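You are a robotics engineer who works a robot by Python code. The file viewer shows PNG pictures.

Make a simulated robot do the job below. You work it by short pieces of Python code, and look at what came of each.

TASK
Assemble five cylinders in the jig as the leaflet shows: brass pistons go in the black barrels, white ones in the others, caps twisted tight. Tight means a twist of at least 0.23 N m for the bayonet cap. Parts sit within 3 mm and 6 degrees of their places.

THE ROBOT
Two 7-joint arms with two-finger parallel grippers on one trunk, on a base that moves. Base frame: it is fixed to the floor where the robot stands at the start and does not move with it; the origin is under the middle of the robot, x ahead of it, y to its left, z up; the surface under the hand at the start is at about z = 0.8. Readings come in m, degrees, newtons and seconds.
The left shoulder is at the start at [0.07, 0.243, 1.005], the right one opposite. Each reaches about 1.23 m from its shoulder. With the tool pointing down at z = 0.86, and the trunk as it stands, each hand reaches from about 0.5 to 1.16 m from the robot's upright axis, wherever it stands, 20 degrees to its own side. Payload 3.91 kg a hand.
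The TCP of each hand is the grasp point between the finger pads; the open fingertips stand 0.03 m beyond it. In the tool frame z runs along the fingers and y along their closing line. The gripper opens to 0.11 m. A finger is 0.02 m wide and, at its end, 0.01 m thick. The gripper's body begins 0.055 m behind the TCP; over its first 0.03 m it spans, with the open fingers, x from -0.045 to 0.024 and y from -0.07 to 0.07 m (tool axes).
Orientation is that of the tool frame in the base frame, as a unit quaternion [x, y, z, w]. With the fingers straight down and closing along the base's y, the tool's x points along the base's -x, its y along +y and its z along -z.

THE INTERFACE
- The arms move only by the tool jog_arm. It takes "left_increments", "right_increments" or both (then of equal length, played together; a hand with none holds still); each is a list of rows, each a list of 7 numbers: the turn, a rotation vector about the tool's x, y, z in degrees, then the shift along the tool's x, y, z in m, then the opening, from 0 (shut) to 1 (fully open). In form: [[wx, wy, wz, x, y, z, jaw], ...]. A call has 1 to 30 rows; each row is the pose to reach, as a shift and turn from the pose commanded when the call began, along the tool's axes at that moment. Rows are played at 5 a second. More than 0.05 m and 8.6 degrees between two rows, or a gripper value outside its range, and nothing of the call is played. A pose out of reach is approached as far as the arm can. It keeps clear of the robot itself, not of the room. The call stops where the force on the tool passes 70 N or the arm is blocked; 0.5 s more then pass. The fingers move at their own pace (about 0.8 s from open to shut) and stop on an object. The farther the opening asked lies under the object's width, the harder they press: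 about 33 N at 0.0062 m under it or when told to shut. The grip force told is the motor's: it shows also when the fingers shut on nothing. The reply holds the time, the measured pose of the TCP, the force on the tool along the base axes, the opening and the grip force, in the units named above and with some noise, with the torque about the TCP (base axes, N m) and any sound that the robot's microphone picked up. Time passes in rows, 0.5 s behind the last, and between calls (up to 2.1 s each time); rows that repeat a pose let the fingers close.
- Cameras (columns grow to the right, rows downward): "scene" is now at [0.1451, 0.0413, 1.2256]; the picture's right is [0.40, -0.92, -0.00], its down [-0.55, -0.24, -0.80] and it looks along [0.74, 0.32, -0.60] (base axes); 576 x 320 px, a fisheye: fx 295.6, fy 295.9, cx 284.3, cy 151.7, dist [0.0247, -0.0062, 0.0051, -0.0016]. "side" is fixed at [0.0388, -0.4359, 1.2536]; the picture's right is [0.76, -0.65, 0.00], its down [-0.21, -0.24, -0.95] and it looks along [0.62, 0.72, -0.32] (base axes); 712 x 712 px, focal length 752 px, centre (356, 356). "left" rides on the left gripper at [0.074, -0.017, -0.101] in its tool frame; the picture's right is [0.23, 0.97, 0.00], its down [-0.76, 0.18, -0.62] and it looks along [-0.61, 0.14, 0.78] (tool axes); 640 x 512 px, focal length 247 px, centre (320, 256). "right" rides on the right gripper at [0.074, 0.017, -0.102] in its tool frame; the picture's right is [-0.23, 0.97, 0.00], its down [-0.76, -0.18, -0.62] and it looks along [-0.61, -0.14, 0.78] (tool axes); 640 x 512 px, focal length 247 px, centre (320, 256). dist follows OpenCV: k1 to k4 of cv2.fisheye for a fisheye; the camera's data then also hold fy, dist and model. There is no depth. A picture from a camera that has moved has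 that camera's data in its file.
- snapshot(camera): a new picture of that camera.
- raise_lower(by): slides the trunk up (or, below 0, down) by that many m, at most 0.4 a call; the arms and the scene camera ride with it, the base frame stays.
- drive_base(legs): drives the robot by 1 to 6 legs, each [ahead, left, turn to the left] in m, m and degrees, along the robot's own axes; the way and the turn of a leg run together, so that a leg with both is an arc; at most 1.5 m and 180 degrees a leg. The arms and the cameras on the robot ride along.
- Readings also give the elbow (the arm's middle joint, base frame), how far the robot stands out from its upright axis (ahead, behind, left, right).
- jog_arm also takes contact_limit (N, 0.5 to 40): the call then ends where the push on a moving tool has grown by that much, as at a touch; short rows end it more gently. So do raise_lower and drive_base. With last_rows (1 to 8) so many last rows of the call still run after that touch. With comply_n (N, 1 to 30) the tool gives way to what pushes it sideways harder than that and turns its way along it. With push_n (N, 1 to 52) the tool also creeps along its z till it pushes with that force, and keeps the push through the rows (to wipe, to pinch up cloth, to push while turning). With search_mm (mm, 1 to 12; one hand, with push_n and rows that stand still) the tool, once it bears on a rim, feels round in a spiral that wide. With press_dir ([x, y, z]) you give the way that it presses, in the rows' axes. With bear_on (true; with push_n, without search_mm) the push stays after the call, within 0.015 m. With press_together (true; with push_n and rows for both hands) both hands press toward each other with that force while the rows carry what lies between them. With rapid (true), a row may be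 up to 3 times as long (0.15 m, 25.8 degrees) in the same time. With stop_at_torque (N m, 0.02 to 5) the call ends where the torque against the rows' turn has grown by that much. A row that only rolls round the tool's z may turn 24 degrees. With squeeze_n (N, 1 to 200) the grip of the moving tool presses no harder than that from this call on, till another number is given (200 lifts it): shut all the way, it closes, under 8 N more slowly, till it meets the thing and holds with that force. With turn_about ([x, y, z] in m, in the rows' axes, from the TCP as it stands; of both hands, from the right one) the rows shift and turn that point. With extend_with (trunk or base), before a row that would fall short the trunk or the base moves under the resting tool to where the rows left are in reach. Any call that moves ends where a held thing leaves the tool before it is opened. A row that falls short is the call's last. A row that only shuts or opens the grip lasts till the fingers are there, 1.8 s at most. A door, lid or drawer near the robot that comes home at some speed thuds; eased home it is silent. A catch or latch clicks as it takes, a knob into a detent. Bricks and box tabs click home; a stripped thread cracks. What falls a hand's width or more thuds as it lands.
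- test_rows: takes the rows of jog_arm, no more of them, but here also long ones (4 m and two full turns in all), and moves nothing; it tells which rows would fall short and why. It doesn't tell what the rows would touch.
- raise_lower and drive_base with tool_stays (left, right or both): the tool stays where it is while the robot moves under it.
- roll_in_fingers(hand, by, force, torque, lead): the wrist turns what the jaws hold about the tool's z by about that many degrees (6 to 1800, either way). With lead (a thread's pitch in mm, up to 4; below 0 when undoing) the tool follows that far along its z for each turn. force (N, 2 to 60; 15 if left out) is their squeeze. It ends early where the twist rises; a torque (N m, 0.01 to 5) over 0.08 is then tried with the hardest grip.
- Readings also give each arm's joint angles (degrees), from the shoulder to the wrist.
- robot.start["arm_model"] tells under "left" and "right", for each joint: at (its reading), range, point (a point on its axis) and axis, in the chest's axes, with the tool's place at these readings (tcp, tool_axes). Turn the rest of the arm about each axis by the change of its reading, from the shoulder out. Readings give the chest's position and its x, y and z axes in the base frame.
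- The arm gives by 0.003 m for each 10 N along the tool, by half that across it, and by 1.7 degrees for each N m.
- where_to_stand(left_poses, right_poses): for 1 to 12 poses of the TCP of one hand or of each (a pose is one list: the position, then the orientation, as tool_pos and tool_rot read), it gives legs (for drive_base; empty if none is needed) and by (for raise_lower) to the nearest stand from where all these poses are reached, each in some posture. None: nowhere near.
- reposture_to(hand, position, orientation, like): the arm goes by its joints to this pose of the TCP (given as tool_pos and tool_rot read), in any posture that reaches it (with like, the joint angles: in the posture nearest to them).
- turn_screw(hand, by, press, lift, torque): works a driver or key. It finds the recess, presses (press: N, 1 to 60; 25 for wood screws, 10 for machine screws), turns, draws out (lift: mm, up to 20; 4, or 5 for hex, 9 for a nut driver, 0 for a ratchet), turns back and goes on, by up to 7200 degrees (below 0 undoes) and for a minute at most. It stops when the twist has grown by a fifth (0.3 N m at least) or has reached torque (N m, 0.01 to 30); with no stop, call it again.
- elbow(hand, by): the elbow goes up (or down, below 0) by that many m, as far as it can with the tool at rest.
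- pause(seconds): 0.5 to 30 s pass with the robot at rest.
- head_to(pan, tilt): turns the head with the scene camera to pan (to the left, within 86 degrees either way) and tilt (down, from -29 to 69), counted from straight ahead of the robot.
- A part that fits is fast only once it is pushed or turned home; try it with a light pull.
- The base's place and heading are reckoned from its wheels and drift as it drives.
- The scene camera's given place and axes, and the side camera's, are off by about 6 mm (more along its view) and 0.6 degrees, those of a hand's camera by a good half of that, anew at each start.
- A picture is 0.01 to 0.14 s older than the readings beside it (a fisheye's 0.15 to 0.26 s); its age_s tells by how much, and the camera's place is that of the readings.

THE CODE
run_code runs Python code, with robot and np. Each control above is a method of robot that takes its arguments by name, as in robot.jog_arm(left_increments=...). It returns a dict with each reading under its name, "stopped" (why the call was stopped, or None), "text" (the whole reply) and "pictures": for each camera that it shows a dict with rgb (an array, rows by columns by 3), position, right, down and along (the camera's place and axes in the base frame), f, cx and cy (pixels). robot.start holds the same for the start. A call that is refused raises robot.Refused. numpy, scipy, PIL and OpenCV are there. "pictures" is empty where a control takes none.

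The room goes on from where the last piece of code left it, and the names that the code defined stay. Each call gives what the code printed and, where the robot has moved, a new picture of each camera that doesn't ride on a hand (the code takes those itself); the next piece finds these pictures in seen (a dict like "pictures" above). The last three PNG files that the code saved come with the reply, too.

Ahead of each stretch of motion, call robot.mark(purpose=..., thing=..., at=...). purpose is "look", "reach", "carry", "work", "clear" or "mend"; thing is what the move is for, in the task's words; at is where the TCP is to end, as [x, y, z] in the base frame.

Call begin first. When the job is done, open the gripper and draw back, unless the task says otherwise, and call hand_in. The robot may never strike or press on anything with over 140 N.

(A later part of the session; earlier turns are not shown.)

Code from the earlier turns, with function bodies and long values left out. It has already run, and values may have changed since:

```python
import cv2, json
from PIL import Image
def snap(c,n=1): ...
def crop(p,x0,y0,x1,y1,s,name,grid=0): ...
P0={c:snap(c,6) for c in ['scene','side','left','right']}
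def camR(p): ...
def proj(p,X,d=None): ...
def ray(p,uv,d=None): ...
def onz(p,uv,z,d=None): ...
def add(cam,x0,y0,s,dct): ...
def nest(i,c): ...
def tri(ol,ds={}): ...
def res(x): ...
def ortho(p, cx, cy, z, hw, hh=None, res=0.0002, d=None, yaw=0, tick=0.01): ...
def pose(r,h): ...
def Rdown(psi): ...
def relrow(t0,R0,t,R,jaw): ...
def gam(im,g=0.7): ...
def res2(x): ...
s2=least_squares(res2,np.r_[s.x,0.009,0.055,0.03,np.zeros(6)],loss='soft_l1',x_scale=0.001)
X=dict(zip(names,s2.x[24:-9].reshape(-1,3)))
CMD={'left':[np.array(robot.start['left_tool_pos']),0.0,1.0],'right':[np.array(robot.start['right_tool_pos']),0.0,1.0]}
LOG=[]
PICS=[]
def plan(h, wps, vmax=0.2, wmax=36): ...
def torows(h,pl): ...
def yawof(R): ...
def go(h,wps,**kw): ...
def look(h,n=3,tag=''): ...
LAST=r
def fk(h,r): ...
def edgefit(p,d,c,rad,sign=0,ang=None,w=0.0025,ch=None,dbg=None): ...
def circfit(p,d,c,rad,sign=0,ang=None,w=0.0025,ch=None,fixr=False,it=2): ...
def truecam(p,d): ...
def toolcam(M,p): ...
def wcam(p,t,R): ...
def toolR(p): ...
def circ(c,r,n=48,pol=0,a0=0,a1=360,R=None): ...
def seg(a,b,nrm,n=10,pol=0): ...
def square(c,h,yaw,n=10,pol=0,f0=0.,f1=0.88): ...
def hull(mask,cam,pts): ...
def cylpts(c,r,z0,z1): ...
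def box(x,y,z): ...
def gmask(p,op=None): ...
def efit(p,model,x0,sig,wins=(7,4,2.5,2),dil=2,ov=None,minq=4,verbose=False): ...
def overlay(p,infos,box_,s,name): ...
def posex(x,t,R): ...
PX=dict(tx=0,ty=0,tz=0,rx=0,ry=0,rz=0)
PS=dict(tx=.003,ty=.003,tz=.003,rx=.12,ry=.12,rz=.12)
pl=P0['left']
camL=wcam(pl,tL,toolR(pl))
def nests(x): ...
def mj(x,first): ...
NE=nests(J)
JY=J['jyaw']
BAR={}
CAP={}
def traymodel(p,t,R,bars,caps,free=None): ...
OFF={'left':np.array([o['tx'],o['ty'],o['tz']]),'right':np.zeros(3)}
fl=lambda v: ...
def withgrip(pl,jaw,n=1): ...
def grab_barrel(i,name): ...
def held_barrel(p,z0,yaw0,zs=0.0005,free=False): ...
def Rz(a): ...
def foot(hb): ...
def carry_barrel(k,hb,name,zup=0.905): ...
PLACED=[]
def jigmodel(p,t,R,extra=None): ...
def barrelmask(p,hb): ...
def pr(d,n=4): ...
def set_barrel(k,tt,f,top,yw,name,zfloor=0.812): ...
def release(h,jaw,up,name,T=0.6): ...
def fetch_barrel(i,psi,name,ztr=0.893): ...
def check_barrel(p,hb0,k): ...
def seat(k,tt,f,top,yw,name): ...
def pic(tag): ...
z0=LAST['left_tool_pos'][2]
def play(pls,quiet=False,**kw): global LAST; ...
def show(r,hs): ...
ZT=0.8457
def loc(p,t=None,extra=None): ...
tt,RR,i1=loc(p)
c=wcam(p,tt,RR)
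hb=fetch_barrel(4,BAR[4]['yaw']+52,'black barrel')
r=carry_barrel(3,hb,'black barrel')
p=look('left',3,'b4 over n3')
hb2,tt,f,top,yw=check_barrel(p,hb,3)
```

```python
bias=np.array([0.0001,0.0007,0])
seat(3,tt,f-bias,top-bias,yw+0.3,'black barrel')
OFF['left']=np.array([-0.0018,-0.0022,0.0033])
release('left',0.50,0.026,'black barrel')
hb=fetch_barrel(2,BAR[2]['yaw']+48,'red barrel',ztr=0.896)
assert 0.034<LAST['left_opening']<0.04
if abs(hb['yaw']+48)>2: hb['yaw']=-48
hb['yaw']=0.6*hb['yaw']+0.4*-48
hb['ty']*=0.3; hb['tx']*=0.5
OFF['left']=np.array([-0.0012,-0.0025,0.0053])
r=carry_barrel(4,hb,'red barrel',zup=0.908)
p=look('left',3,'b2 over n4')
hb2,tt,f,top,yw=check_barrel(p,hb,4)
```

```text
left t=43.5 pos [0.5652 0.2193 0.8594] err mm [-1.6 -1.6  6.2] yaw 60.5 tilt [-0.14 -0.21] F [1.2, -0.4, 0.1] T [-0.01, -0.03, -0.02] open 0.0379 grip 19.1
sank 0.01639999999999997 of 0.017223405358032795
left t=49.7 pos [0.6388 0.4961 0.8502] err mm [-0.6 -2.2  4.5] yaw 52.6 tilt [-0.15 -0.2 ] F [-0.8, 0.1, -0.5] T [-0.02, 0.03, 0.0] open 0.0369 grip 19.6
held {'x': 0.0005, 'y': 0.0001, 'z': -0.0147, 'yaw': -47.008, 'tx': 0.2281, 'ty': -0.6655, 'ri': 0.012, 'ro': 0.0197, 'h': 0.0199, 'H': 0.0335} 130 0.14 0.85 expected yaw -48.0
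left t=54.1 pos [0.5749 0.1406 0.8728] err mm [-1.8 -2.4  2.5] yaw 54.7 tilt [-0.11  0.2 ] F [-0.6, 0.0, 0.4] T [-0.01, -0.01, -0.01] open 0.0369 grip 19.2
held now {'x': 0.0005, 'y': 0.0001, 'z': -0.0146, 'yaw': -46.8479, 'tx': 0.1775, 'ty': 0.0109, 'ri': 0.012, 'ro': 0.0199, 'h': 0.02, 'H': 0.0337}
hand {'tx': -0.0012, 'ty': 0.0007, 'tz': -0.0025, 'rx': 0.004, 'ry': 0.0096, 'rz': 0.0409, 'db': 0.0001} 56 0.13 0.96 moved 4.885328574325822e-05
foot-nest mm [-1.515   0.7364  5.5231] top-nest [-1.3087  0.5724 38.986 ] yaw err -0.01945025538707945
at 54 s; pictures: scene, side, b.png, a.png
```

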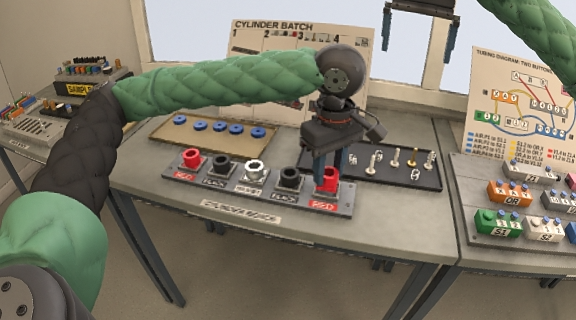

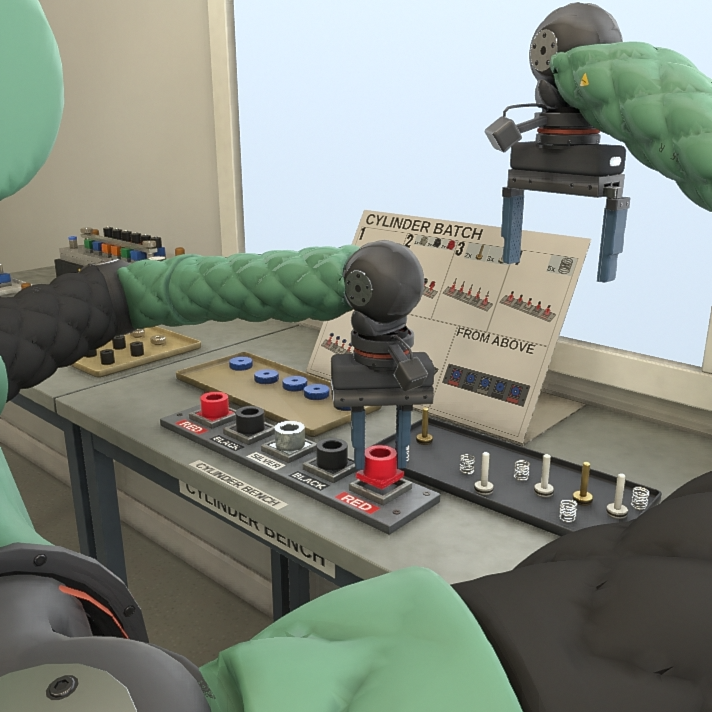

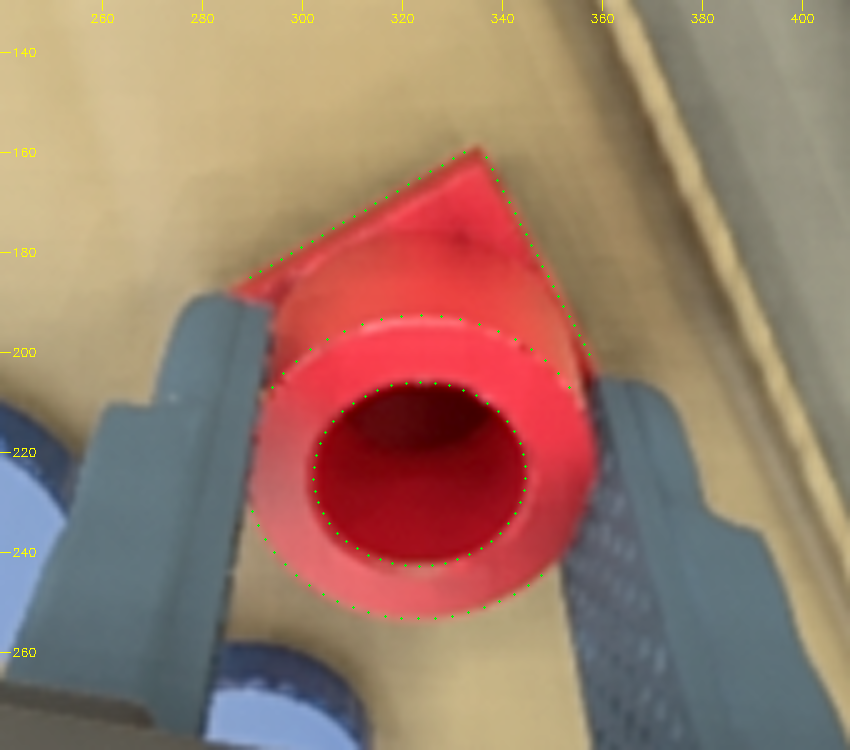

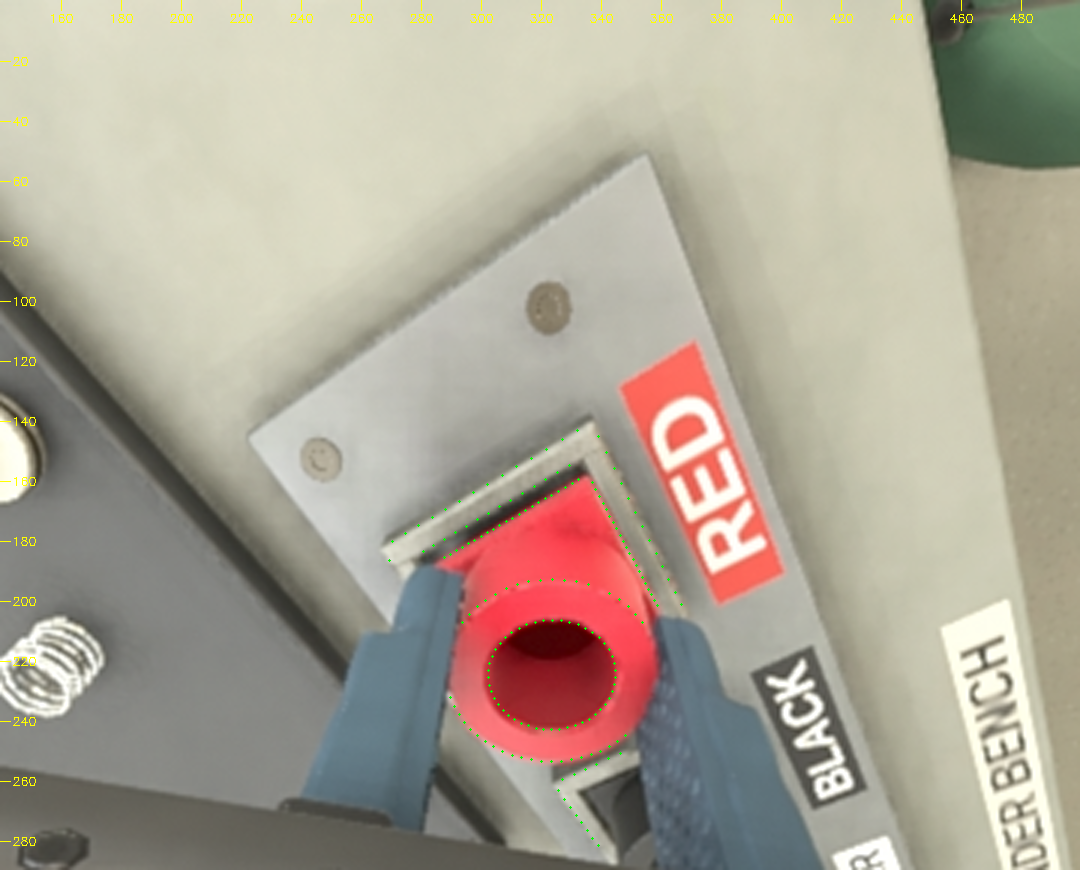

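```python
for r in LOG: print(r['time_s'],r['left_tool_pos'],r['chest position'],r['chest axes'][2],r['robot x, y, heading'],r['right_tool_pos'],r['left_joint angles'])
for q in PICS:
    t,R=pose(q['rd'],'left'); print(q['tag'].ljust(12),np.round((t-q['cmd'][0])*1000,1),np.round((q['position']-toolR(q)@[0.074,-0.017,-0.101]-t)*1000,1), round(q['cmd'][1]))
```

```text
3.4 [0.6306, 0.5569, 0.8972] [0.0089, 0.0041, 1.0046] [0.0087, 0.0038, 1.0] [-0.0008, -0.0004, 0.2] [0.7209, 0.0249, 1.1038] [77.2, 81.7, -65.7, 112.6, 92.6, -101.2, 83.3]
6.6 [0.6325, 0.5583, 0.8476] [0.0089, 0.0041, 1.0046] [0.0087, 0.0038, 1.0] [-0.0008, -0.0004, 0.2] [0.7209, 0.0249, 1.1038] [73.4, 82.2, -67.1, 112.9, 90.3, -96.5, 82.8]
9.9 [0.5357, 0.4485, 0.8734] [0.0088, 0.0041, 1.0067] [0.0083, 0.0035, 1.0] [-0.0008, -0.0004, 0.2] [0.7209, 0.0249, 1.1037] [74.3, 84.3, -65.2, 130.7, 94.3, -97.8, 100.7]
11.5 [0.5362, 0.4501, 0.8571] [0.0086, 0.0039, 1.0068] [0.0081, 0.0033, 1.0] [-0.0008, -0.0004, 0.2] [0.7207, 0.0247, 1.104] [72.9, 84.5, -65.9, 130.7, 93.0, -96.1, 100.4]
13.2 [0.5362, 0.4497, 0.8814] [0.0087, 0.004, 1.0067] [0.0083, 0.0034, 1.0] [-0.0008, -0.0004, 0.2] [0.7209, 0.0249, 1.1038] [74.3, 84.1, -64.1, 130.3, 95.1, -98.5, 100.7]
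17.4 [0.6228, 0.614, 0.8483] [0.0089, 0.004, 1.003] [0.0085, 0.0039, 1.0] [-0.0008, -0.0004, 0.2] [0.7209, 0.0249, 1.1038] [76.4, 85.8, -70.9, 109.8, 90.8, -95.3, 70.9]
21.1 [0.5444, 0.3708, 0.8741] [0.0088, 0.003, 1.0029] [0.0087, 0.0031, 1.0] [-0.0008, -0.0004, 0.2] [0.7209, 0.0248, 1.1038] [79.0, 76.0, -68.9, 132.8, 94.5, -99.2, 111.3]
22.7 [0.545, 0.3719, 0.8575] [0.0087, 0.0033, 1.0029] [0.0087, 0.0034, 1.0] [-0.0008, -0.0004, 0.2] [0.7209, 0.0251, 1.1038] [77.5, 76.1, -69.6, 132.9, 92.8, -98.0, 111.5]
24.1 [0.5444, 0.3716, 0.882] [0.0087, 0.0029, 1.0028] [0.0087, 0.003, 1.0] [-0.0008, -0.0004, 0.2] [0.7209, 0.0248, 1.1038] [79.1, 75.7, -67.9, 132.6, 95.3, -100.2, 111.9]
27.6 [0.635, 0.4197, 0.849] [0.008, 0.003, 1.0035] [0.009, 0.0031, 1.0] [-0.0008, -0.0004, 0.2] [0.7208, 0.0249, 1.1038] [76.7, 72.9, -69.8, 120.3, 89.8, -98.3, 109.5]
30.3 [0.5559, 0.2941, 0.8743] [0.0091, 0.003, 0.9994] [0.0092, 0.0028, 1.0] [-0.0008, -0.0004, 0.2] [0.7208, 0.0248, 1.1039] [80.0, 66.4, -69.3, 132.9, 94.7, -101.3, 142.9]
32.0 [0.5559, 0.2952, 0.8642] [0.0091, 0.003, 0.9994] [0.0091, 0.0028, 1.0] [-0.0008, -0.0004, 0.2] [0.7209, 0.0249, 1.1038] [79.2, 66.5, -69.6, 133.0, 93.6, -100.8, 142.8]
33.0 [0.5565, 0.2949, 0.8587] [0.0092, 0.0034, 0.9993] [0.0093, 0.0032, 1.0] [-0.0008, -0.0004, 0.2] [0.7213, 0.0255, 1.1036] [78.7, 66.4, -69.9, 133.0, 93.0, -100.7, 142.8]
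34.9 [0.5571, 0.2941, 0.883] [0.0091, 0.0028, 0.9994] [0.0092, 0.0026, 1.0] [-0.0008, -0.0004, 0.2] [0.721, 0.025, 1.1038] [80.2, 66.3, -68.3, 132.8, 95.2, -101.9, 143.0]
38.8 [0.6507, 0.3685, 0.8491] [0.0094, 0.0037, 1.0006] [0.0094, 0.0029, 1.0] [-0.0008, -0.0004, 0.2] [0.7209, 0.0251, 1.1039] [77.4, 67.4, -69.6, 119.8, 89.9, -99.7, 110.0]
41.9 [0.5671, 0.2181, 0.8758] [0.0096, 0.0026, 0.9989] [0.0096, 0.0021, 1.0] [-0.0008, -0.0004, 0.2] [0.7211, 0.0241, 1.1038] [80.9, 56.7, -70.0, 131.9, 94.1, -102.4, 134.7]
43.5 [0.5652, 0.2193, 0.8594] [0.0096, 0.0027, 0.9989] [0.0096, 0.0022, 1.0] [-0.0008, -0.0004, 0.2] [0.721, 0.0244, 1.1038] [79.4, 57.2, -70.7, 132.3, 92.3, -101.4, 134.8]
45.0 [0.5659, 0.2194, 0.8836] [0.0096, 0.0027, 0.9989] [0.0096, 0.0022, 1.0] [-0.0008, -0.0004, 0.2] [0.7211, 0.0244, 1.1038] [81.2, 56.8, -69.2, 131.9, 95.0, -103.0, 135.1]
49.7 [0.6388, 0.4961, 0.8502] [0.009, 0.0033, 0.9979] [0.0089, 0.0035, 1.0] [-0.0008, -0.0004, 0.2] [0.721, 0.0244, 1.1038] [76.6, 78.1, -69.3, 116.0, 90.7, -97.8, 90.0]
54.1 [0.5749, 0.1406, 0.8728] [0.0092, 0.0016, 1.0003] [0.01, 0.0016, 0.9999] [-0.0008, -0.0004, 0.2] [0.7211, 0.0241, 1.1038] [84.5, 47.7, -74.9, 129.8, 93.8, -101.0, 136.7]
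b1 hover     [-0.1 -2.4  2.2] [-2.9  1.1 -0.3] 52
b1 hover 2   [ 0.  -2.4  1.9] [-2.9  1.2 -0.2] 52
b1 held      [-0.3 -2.5  1.4] [-0.3  0.5  0.7] 52
b1 over n0   [ 0.1 -2.7  2.4] [-1.1 -0.2 -0.1] 54
b1 in n0     [-0.3 -1.9  4.1] [-0.1 -0.4 -0. ] 54
b0 held      [-0.8 -2.4  2.5] [-2.2  0.4 -0.7] 47
b0 over n1   [-1.  -2.1  2.9] [-0.1  0.2 -0.8] 55
b0 in n1     [-1.  -1.6  3.5] [ 0.1  0.2 -1.6] 55
b3 held      [-1.1 -1.6  3.3] [-0.9 -0.8 -0.8] 63
b3 over n2   [-1.2 -2.8  2.9] [-0.2 -0.2 -0.4] 77
b3 stopped   [-1.4 -1.2  2.9] [-0.1 -0.6  0.6] 77
b3 in n2     [-0.8 -1.5  4.7] [-0.1 -1.  -0.3] 77
n2 released  [-0.2 -2.3  3. ] [-1.2  0.9  0.8] 77
b4 held      [-1.3 -2.6  3.6] [-0.8 -0.2 -1.2] 59
b4 over n3   [-0.4 -1.9  4.2] [-1.5 -1.  -1.1] 60
b2 held      [-0.6 -2.2  4.5] [-0.6  0.9  0. ] 53
b2 over n4   [-1.8 -2.4  2.5] [-1.1 -0.5  0.4] 55
at 54 s; pictures: none, as the robot has not moved
```

```python
bias=np.array([0.0,0.0006,-0.0005])
seat(4,tt,f-bias,top-bias,yw,'red barrel')
p=look('left',2,'b2 in n4'); crop(gam(p['rgb']),200,100,440,290,4,'a.png');
```

```text
left t=55.9 pos [0.5755 0.1405 0.8604] err mm [-2.6 -2.4  4.8] yaw 54.7 tilt [-0.11  0.2 ] F [0.7, 0.0, -0.4] T [-0.02, 0.0, -0.01] open 0.0369 grip 18.9
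sank 0.012399999999999967 of 0.013523134744050647
at 56 s; pictures: scene, side, a.png
```

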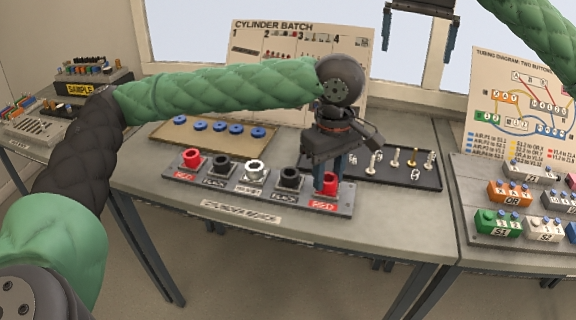

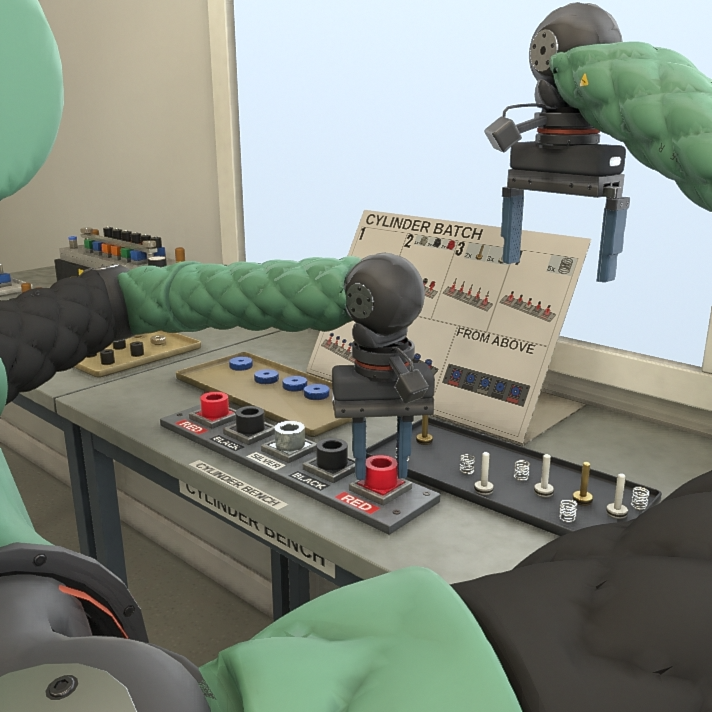

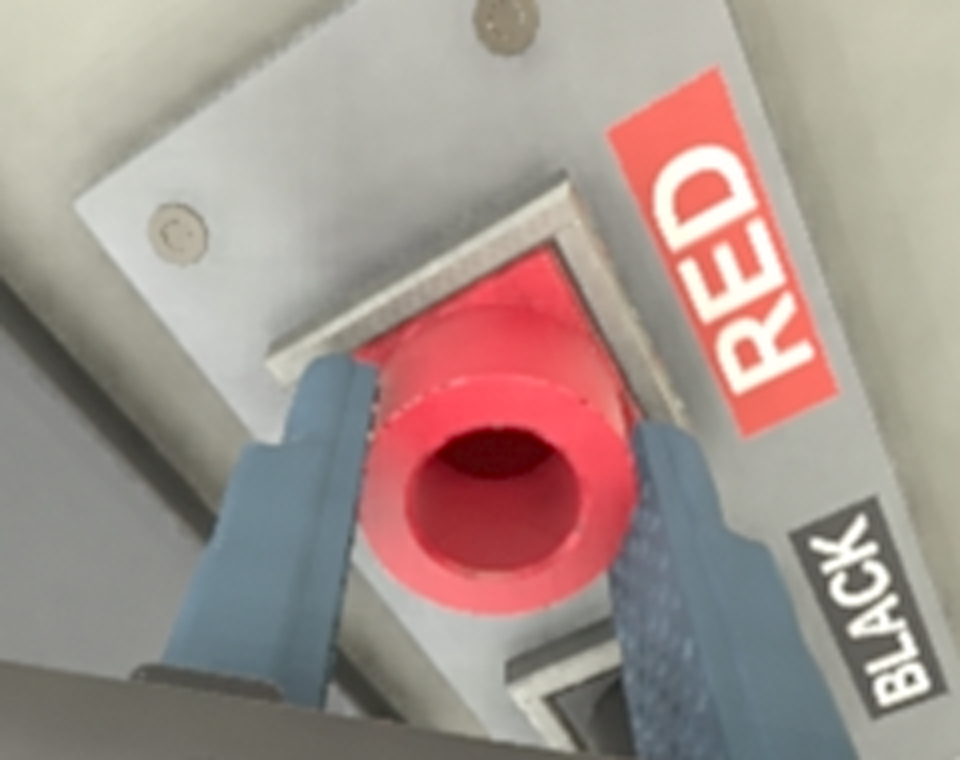

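```python
a=ortho(dict(camL,rgb=pl['rgb']) if isinstance(pl,dict) else camL,0.68,0.50,0.812,0.2,0.1,res=0.00027,tick=0.02)
camR0=wcam(P0['right'],np.array(robot.start['right_tool_pos'])+s2.x[-3:],toolR(P0['right']))
b=ortho(camR0,0.72,0.08,0.812,0.2,0.12,res=0.00027,tick=0.02)
Image.fromarray(np.vstack([a,b])).save('a.png')
# bore floor from the picture over the red barrels
q=pic('b1 hover 2'); c=wcam(q,q['cmd'][0]+[-0.0014,-0.0011,0.0028],toolR(q)); c['rgb']=gam(q['rgb'],.5)
ims=[]
for z in (0.804,0.807,0.810,0.813):
    im=ortho(c,BAR[1]['x'],BAR[1]['y'],z,0.02,res=0.0001); cv2.circle(im,(200,200),120,(255,255,0),1); ims.append(im)
Image.fromarray(np.hstack(ims)).save('b.png')
```

```text
at 56 s; pictures: a.png, b.png
```

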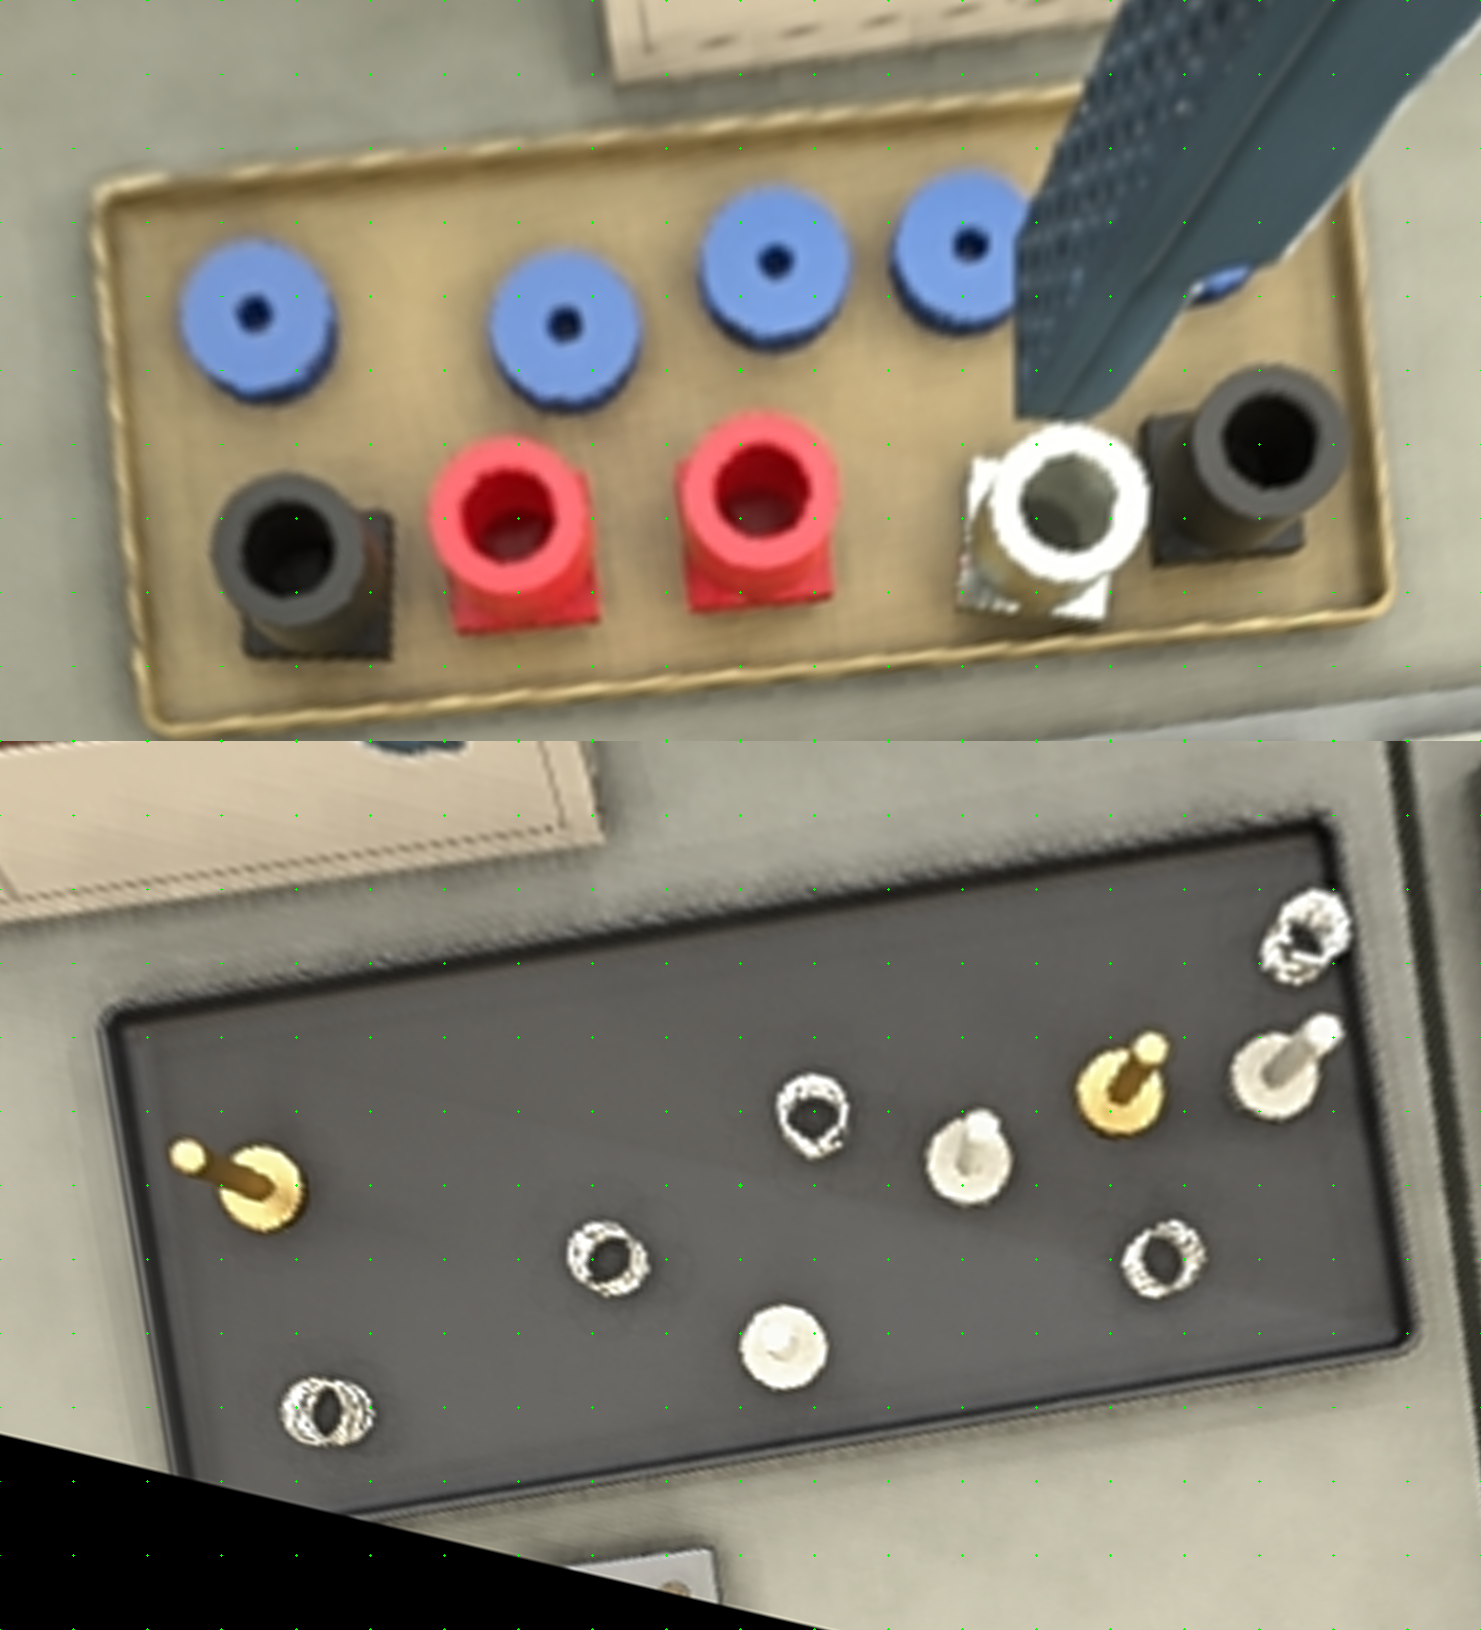

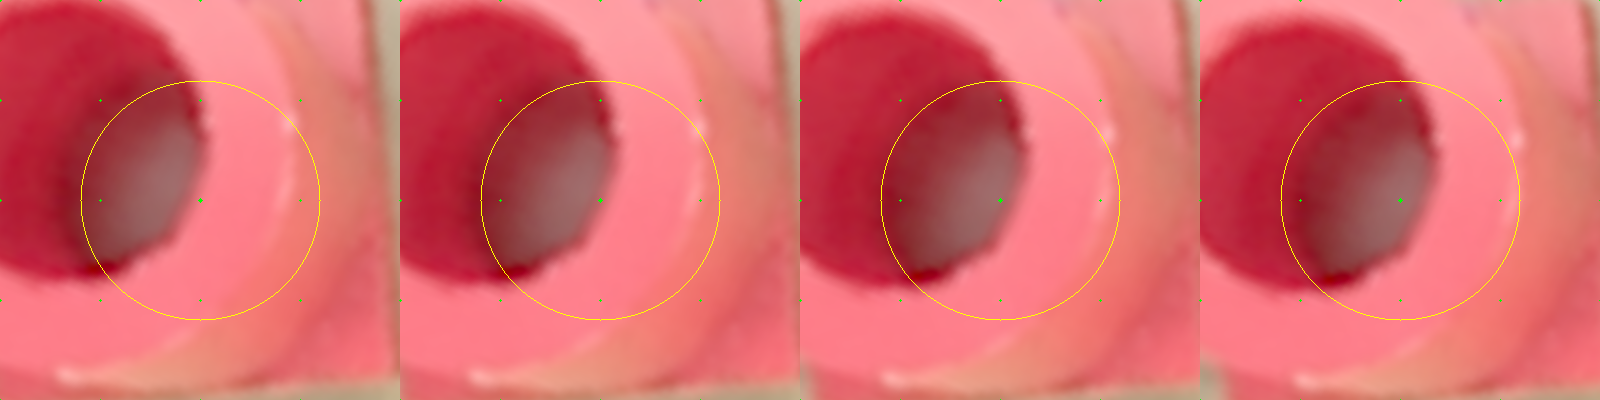

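```python
release('left',0.50,0.026,'red barrel')
PIS={i:(X[f'q{i}'][:2]+X[f'p{i}'][:2])/2 for i in range(5)}
ZGP=0.869
robot.mark(purpose='reach',thing='white piston',at=fl(np.r_[PIS[1],ZGP]))
c0=np.array([CAP[0]['x'],CAP[0]['y']])-[-0.001,-0.0015]
plL=plan('left',[dict(z=0.905,T=0.6),dict(p=[*c0,0.905],psi=45,jaw=0.43,ov=0.8),dict(z=0.875,ov=0.7,T=0.9)])
plR=plan('right',[dict(T=1.4),dict(p=[*PIS[1],0.90],psi=JY,jaw=0.25,ov=0,T=2.8)])
print(len(plL),len(plR))
r=play({'left':plL,'right':plR})
p=look('right',4,'q1 hover'); pc=look('left',3,'c0 hover')
crop(gam(p['rgb'],.8),0,0,640,330,2.4,'a.png',20); crop(gam(pc['rgb'],.8),0,0,640,330,2,'b.png',20);
```

```text
22 21
left t=62.8 pos [0.6918 0.6283 0.8795] err mm [-2.2 -3.   4.5] yaw 45.3 tilt [-0.23 -0.34] F [-0.3, 0.7, -0.2] T [0.0, 0.04, 0.0] open 0.0481 grip 0.1
right t=62.8 pos [0.6746 0.0659 0.9008] err mm [-0.7 -2.   0.8] yaw 7.1 tilt [-0.1  -0.24] F [-0.3, 0.1, -0.3] T [-0.01, 0.02, 0.05] open 0.0279 grip 0.1
at 63 s; pictures: scene, side, a.png, b.png
```

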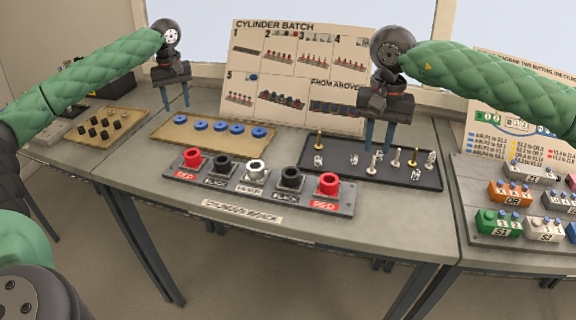

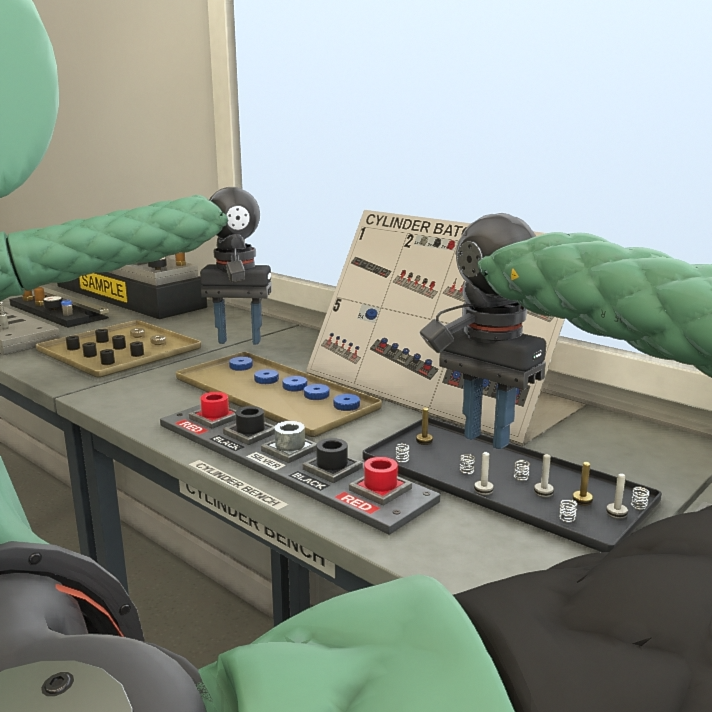

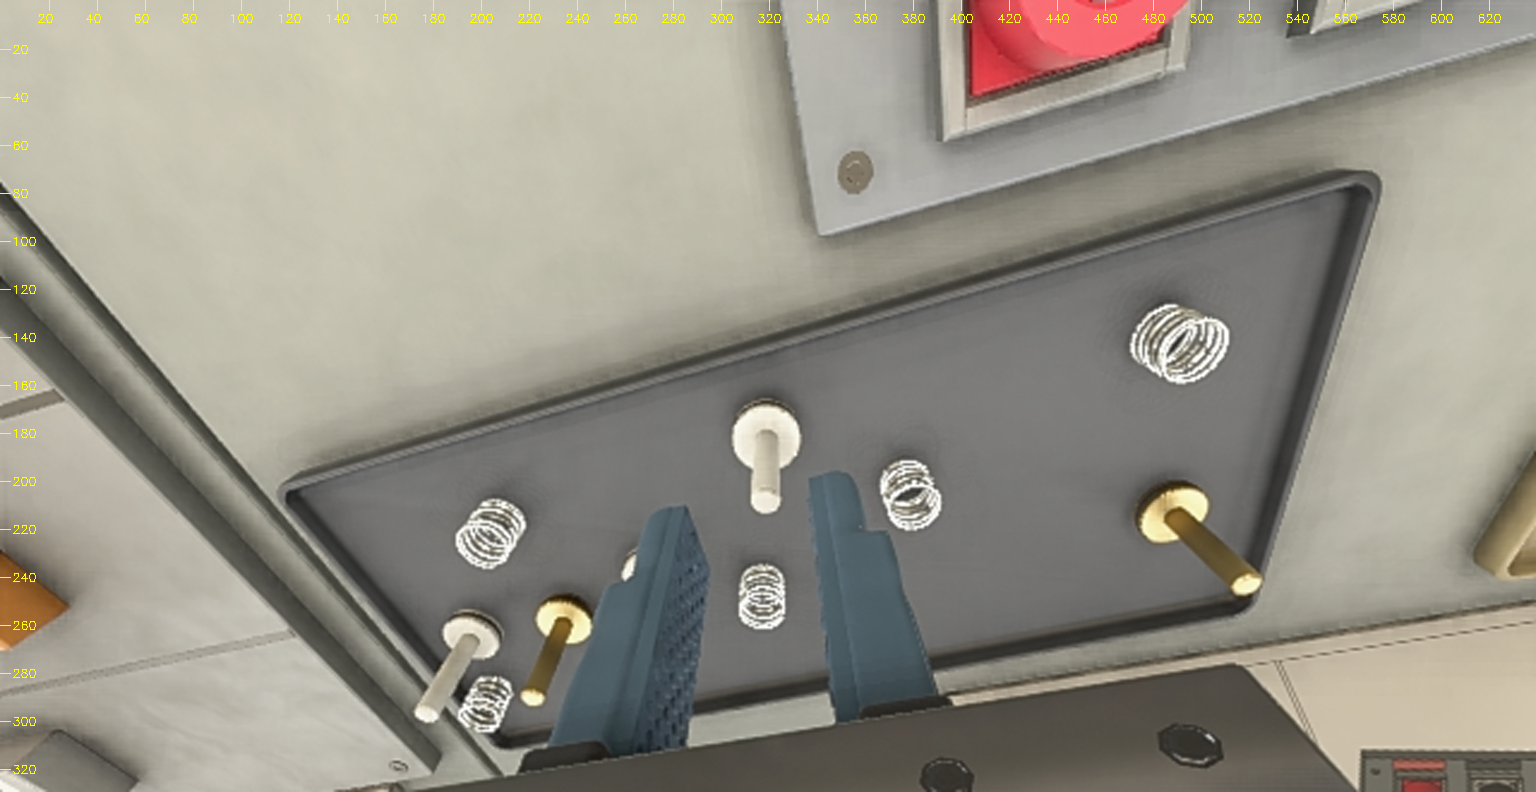

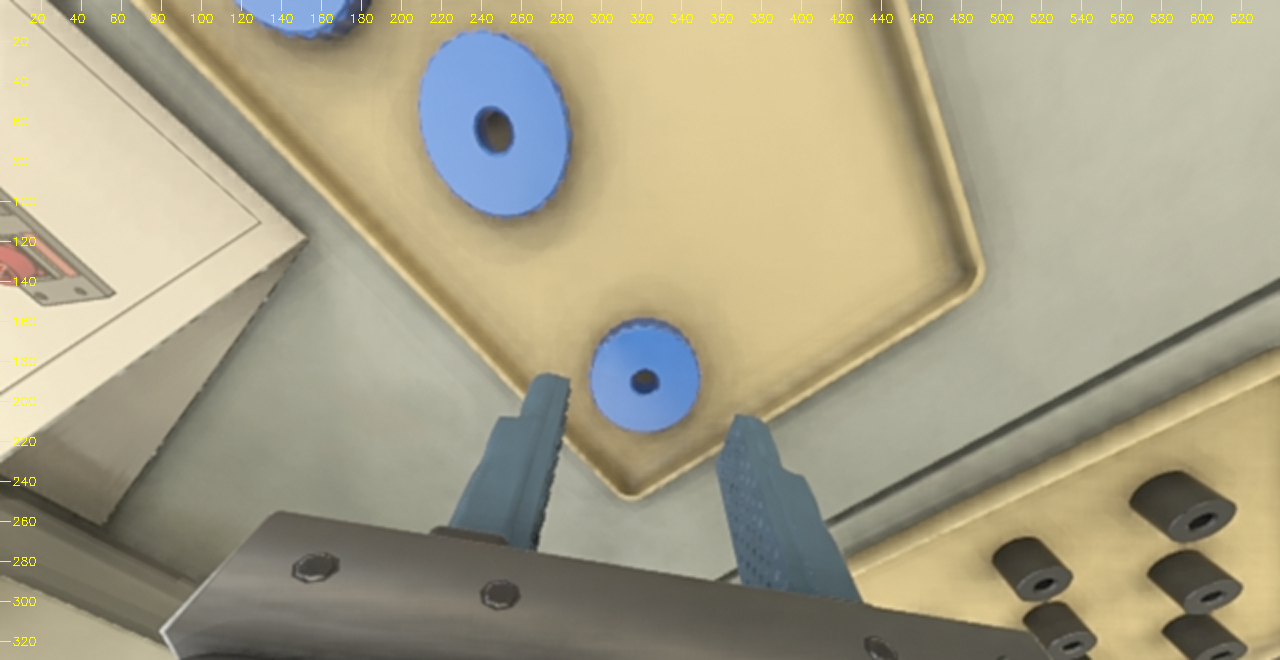

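```python
def rod_edges(cam,a,b,r,n=16,pol=0):
    a=np.array(a,float);b=np.array(b,float); ax=(b-a)/np.linalg.norm(b-a); v=cam['position']-a; v-=ax*(v@ax); D=np.linalg.norm(v); v/=D; w=np.cross(ax,v)
    out=[]
    for s_ in (-1,1):
        N=v*r/D+s_*w*np.sqrt(1-(r/D)**2); out.append(seg(a+r*N,b+r*N,N,n,pol))
    return np.vstack(out)
def far_arc(cam,c,r,n=12,half=70,near=False,pol=0,R=None):
    v=np.array(c)-cam['position']; a=np.degrees(np.arctan2(v[1],v[0]))+(180 if near else 0)
    return circ(c,r,n,pol,a-half,a+half+2*half/(n-1),R)
def piston_edges(cam,top,ax,x,gm,first,L=0.042):
    top=np.array(top,float); hd=top-L*ax; m=None
    if first:
        m=gm.copy(); hull(m,cam,np.vstack([circ(hd,.004,16)[:,:3],circ(top,.004,16)[:,:3]]))
    return [(circ(hd-0.0003*ax,x['rh'],40,0),m),(rod_edges(cam,hd+0.002*ax,top-0.002*ax,x['rr']),gm),(far_arc(cam,top-0.0004*ax,x['rr']-0.0002),gm)]
EZ=np.array([0,0,1.]); ZP=0.853
def pistray(p,t,R,ids,free=()):
    gm=gmask(p)
    def m(x,first):
        cam=wcam(p,*posex(x,t,R)); gs=[]
        for i in ids: gs+=piston_edges(cam,[PIS[i][0]+x.get(f'x{i}',0),PIS[i][1]+x.get(f'y{i}',0),ZP],EZ,x,gm,first)
        mm=None
        if first:
            mm=gm.copy()
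            for k in range(5): hull(mm,cam,cylpts(NE[k],.0205,.82,.847))
        gs+=[(square(c,.0261,JY,14,-1),mm) for c in NE[2:]]
        return cam,gs
    return m
ids=[0,1,3,4]
x0=dict(PX,rh=.0112,rr=.004); sg=dict(PS,rh=.0003,rr=.0002)
for i in ids:
    x0.update({f'x{i}':0,f'y{i}':0}); sg.update({f'x{i}':.0006,f'y{i}':.0006})
o,inf=efit(p,pistray(p,CMD['right'][0]+[-0.0007,-0.001,0.001],toolR(p),ids),x0,sg,wins=(4,3,2,2),dil=1)
print(pr(o),inf['n'],inf['med'],inf['inl'],pr(inf['sd']))
ttR,RR=posex(o,CMD['right'][0]+[-0.0007,-0.001,0.001],toolR(p)); print('OFF',ttR-CMD['right'][0],'q1-hand',PIS[1]+[o['x1'],o['y1']]-ttR[:2])
overlay(p,[inf],(160,0,560,310),3.6,'a.png')
cam=wcam(p,np.zeros(3),np.eye(3)); im=crop(gam(p['rgb']),260,160,380,250,8,None,10)
for sy in (-1,1):
    for sx in (-1,1):
        uv=proj(cam,[sx*0.0097,sy*(0.0279/2+0.001),0.03])[0]; cv2.circle(im,tuple(int(v) for v in (uv-[260,160])*8),3,(0,255,0),-1)
Image.fromarray(im).save('b.png')
```

```text
{'tx': -0.0006, 'ty': -0.0, 'tz': -0.0009, 'rx': 0.0874, 'ry': -0.0264, 'rz': -0.1348, 'rh': 0.011, 'rr': 0.0039, 'x0': 0.0002, 'y0': 0.0, 'x1': 0.001, 'y1': 0.0007, 'x3': 0.0001, 'y3': 0.0003, 'x4': 0.0001, 'y4': 0.0002} 321 0.1649806564677258 0.9532710280373832 {'tx': 0.0002, 'ty': 0.0002, 'tz': 0.0003, 'rx': 0.0841, 'ry': 0.1025, 'rz': 0.0641, 'rh': 0.0001, 'rr': 0.0001, 'x0': 0.0003, 'y0': 0.0003, 'x1': 0.0002, 'y1': 0.0002, 'x3': 0.0003, 'y3': 0.0003, 'x4': 0.0004, 'y4': 0.0004}
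OFF [-0.0013 -0.001   0.0001] q1-hand [0.0024 0.0018]
at 63 s; pictures: a.png, b.png
```

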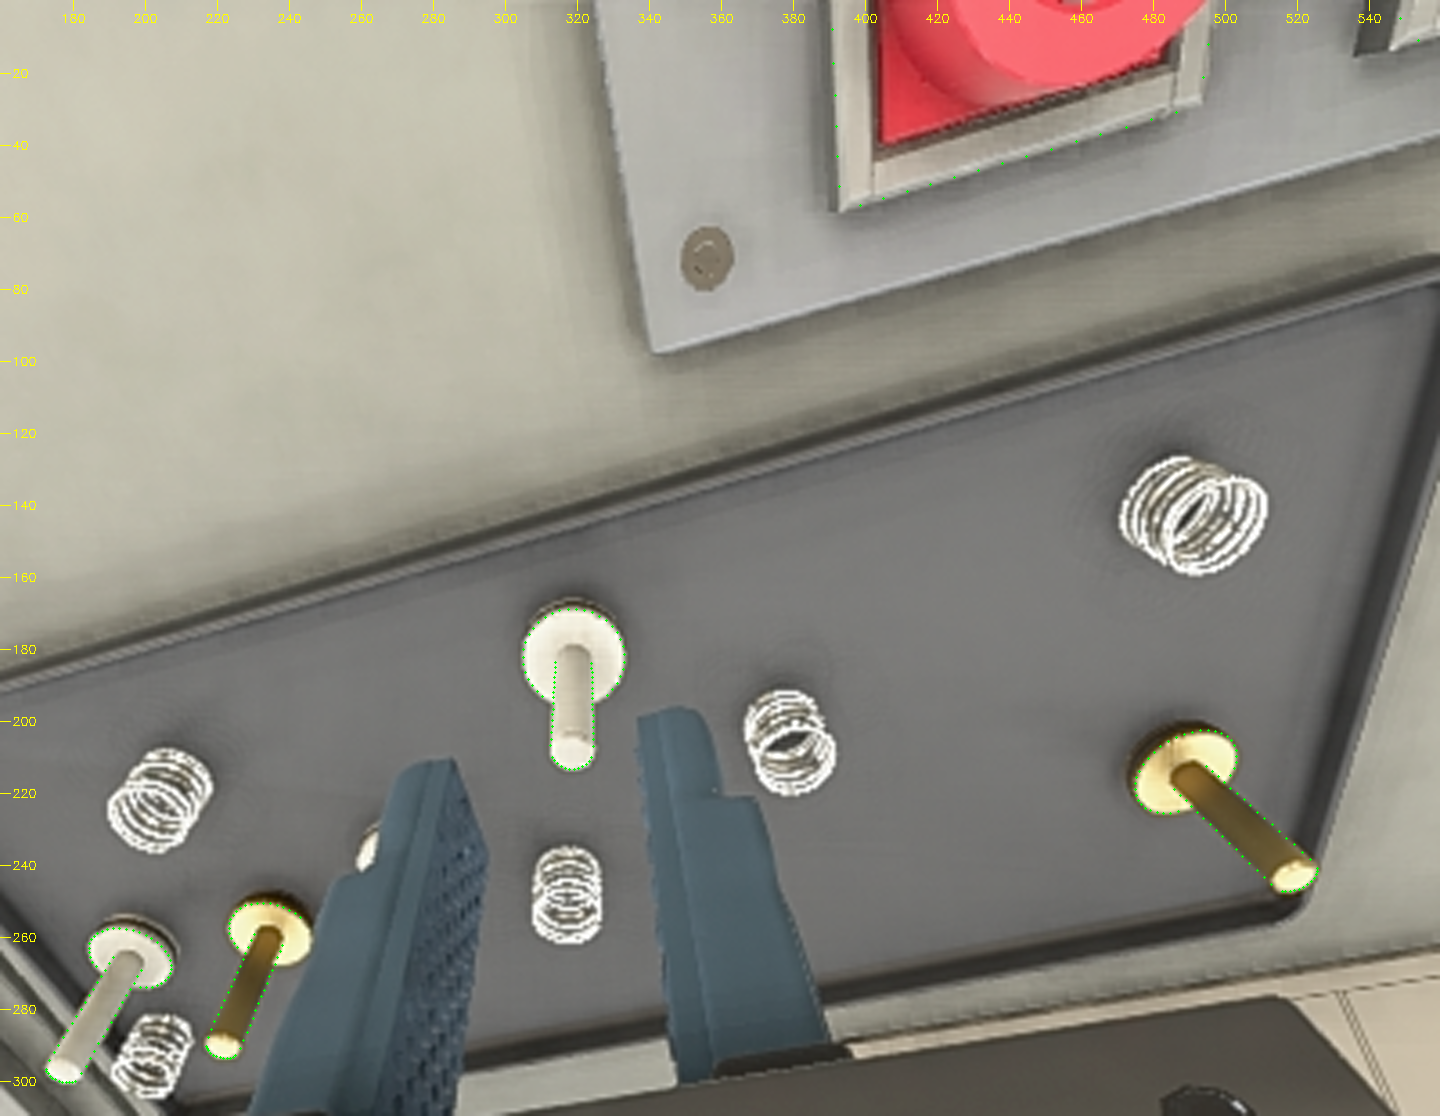

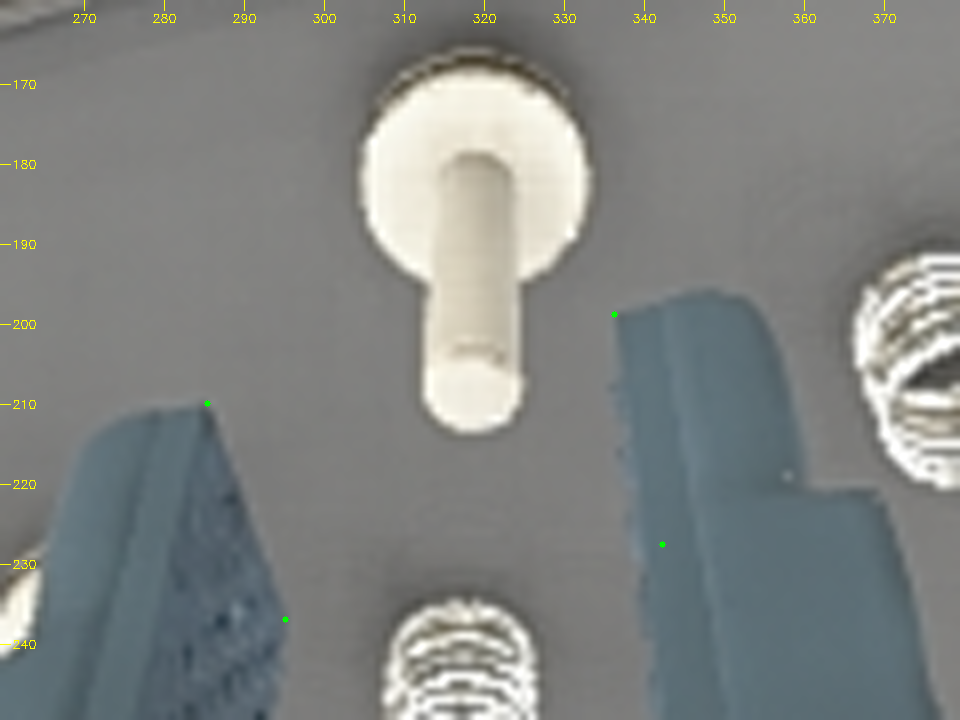

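```python
for i in ids: PIS[i]=PIS[i]+[o[f'x{i}'],o[f'y{i}']]
OFF['right']=ttR-CMD['right'][0]; PQ1=(p,ttR,RR)
tg=np.r_[PIS[1],ZGP-0.001]-OFF['right']
robot.mark(purpose='reach',thing='white piston',at=fl(tg))
pl_=plan('right',[dict(p=[tg[0],tg[1],CMD['right'][0][2]-0.006],T=0.4),dict(p=tg,ov=0.8,T=0.8)])
r=play({'right':withgrip(pl_,0.0)},squeeze_n=14)
p=look('right',4,'q1 held')
crop(gam(p['rgb'],.9),250,150,390,270,8,'a.png',10);
```

```text
right t=65.7 pos [0.6776 0.0677 0.8682] err mm [-0.1 -2.   0.3] yaw 7.1 tilt [-0.09 -0.35] F [0.1, 1.5, 0.6] T [-0.03, 0.02, -0.02] open 0.0068 grip 22.2
at 66 s; pictures: scene, side, a.png
```

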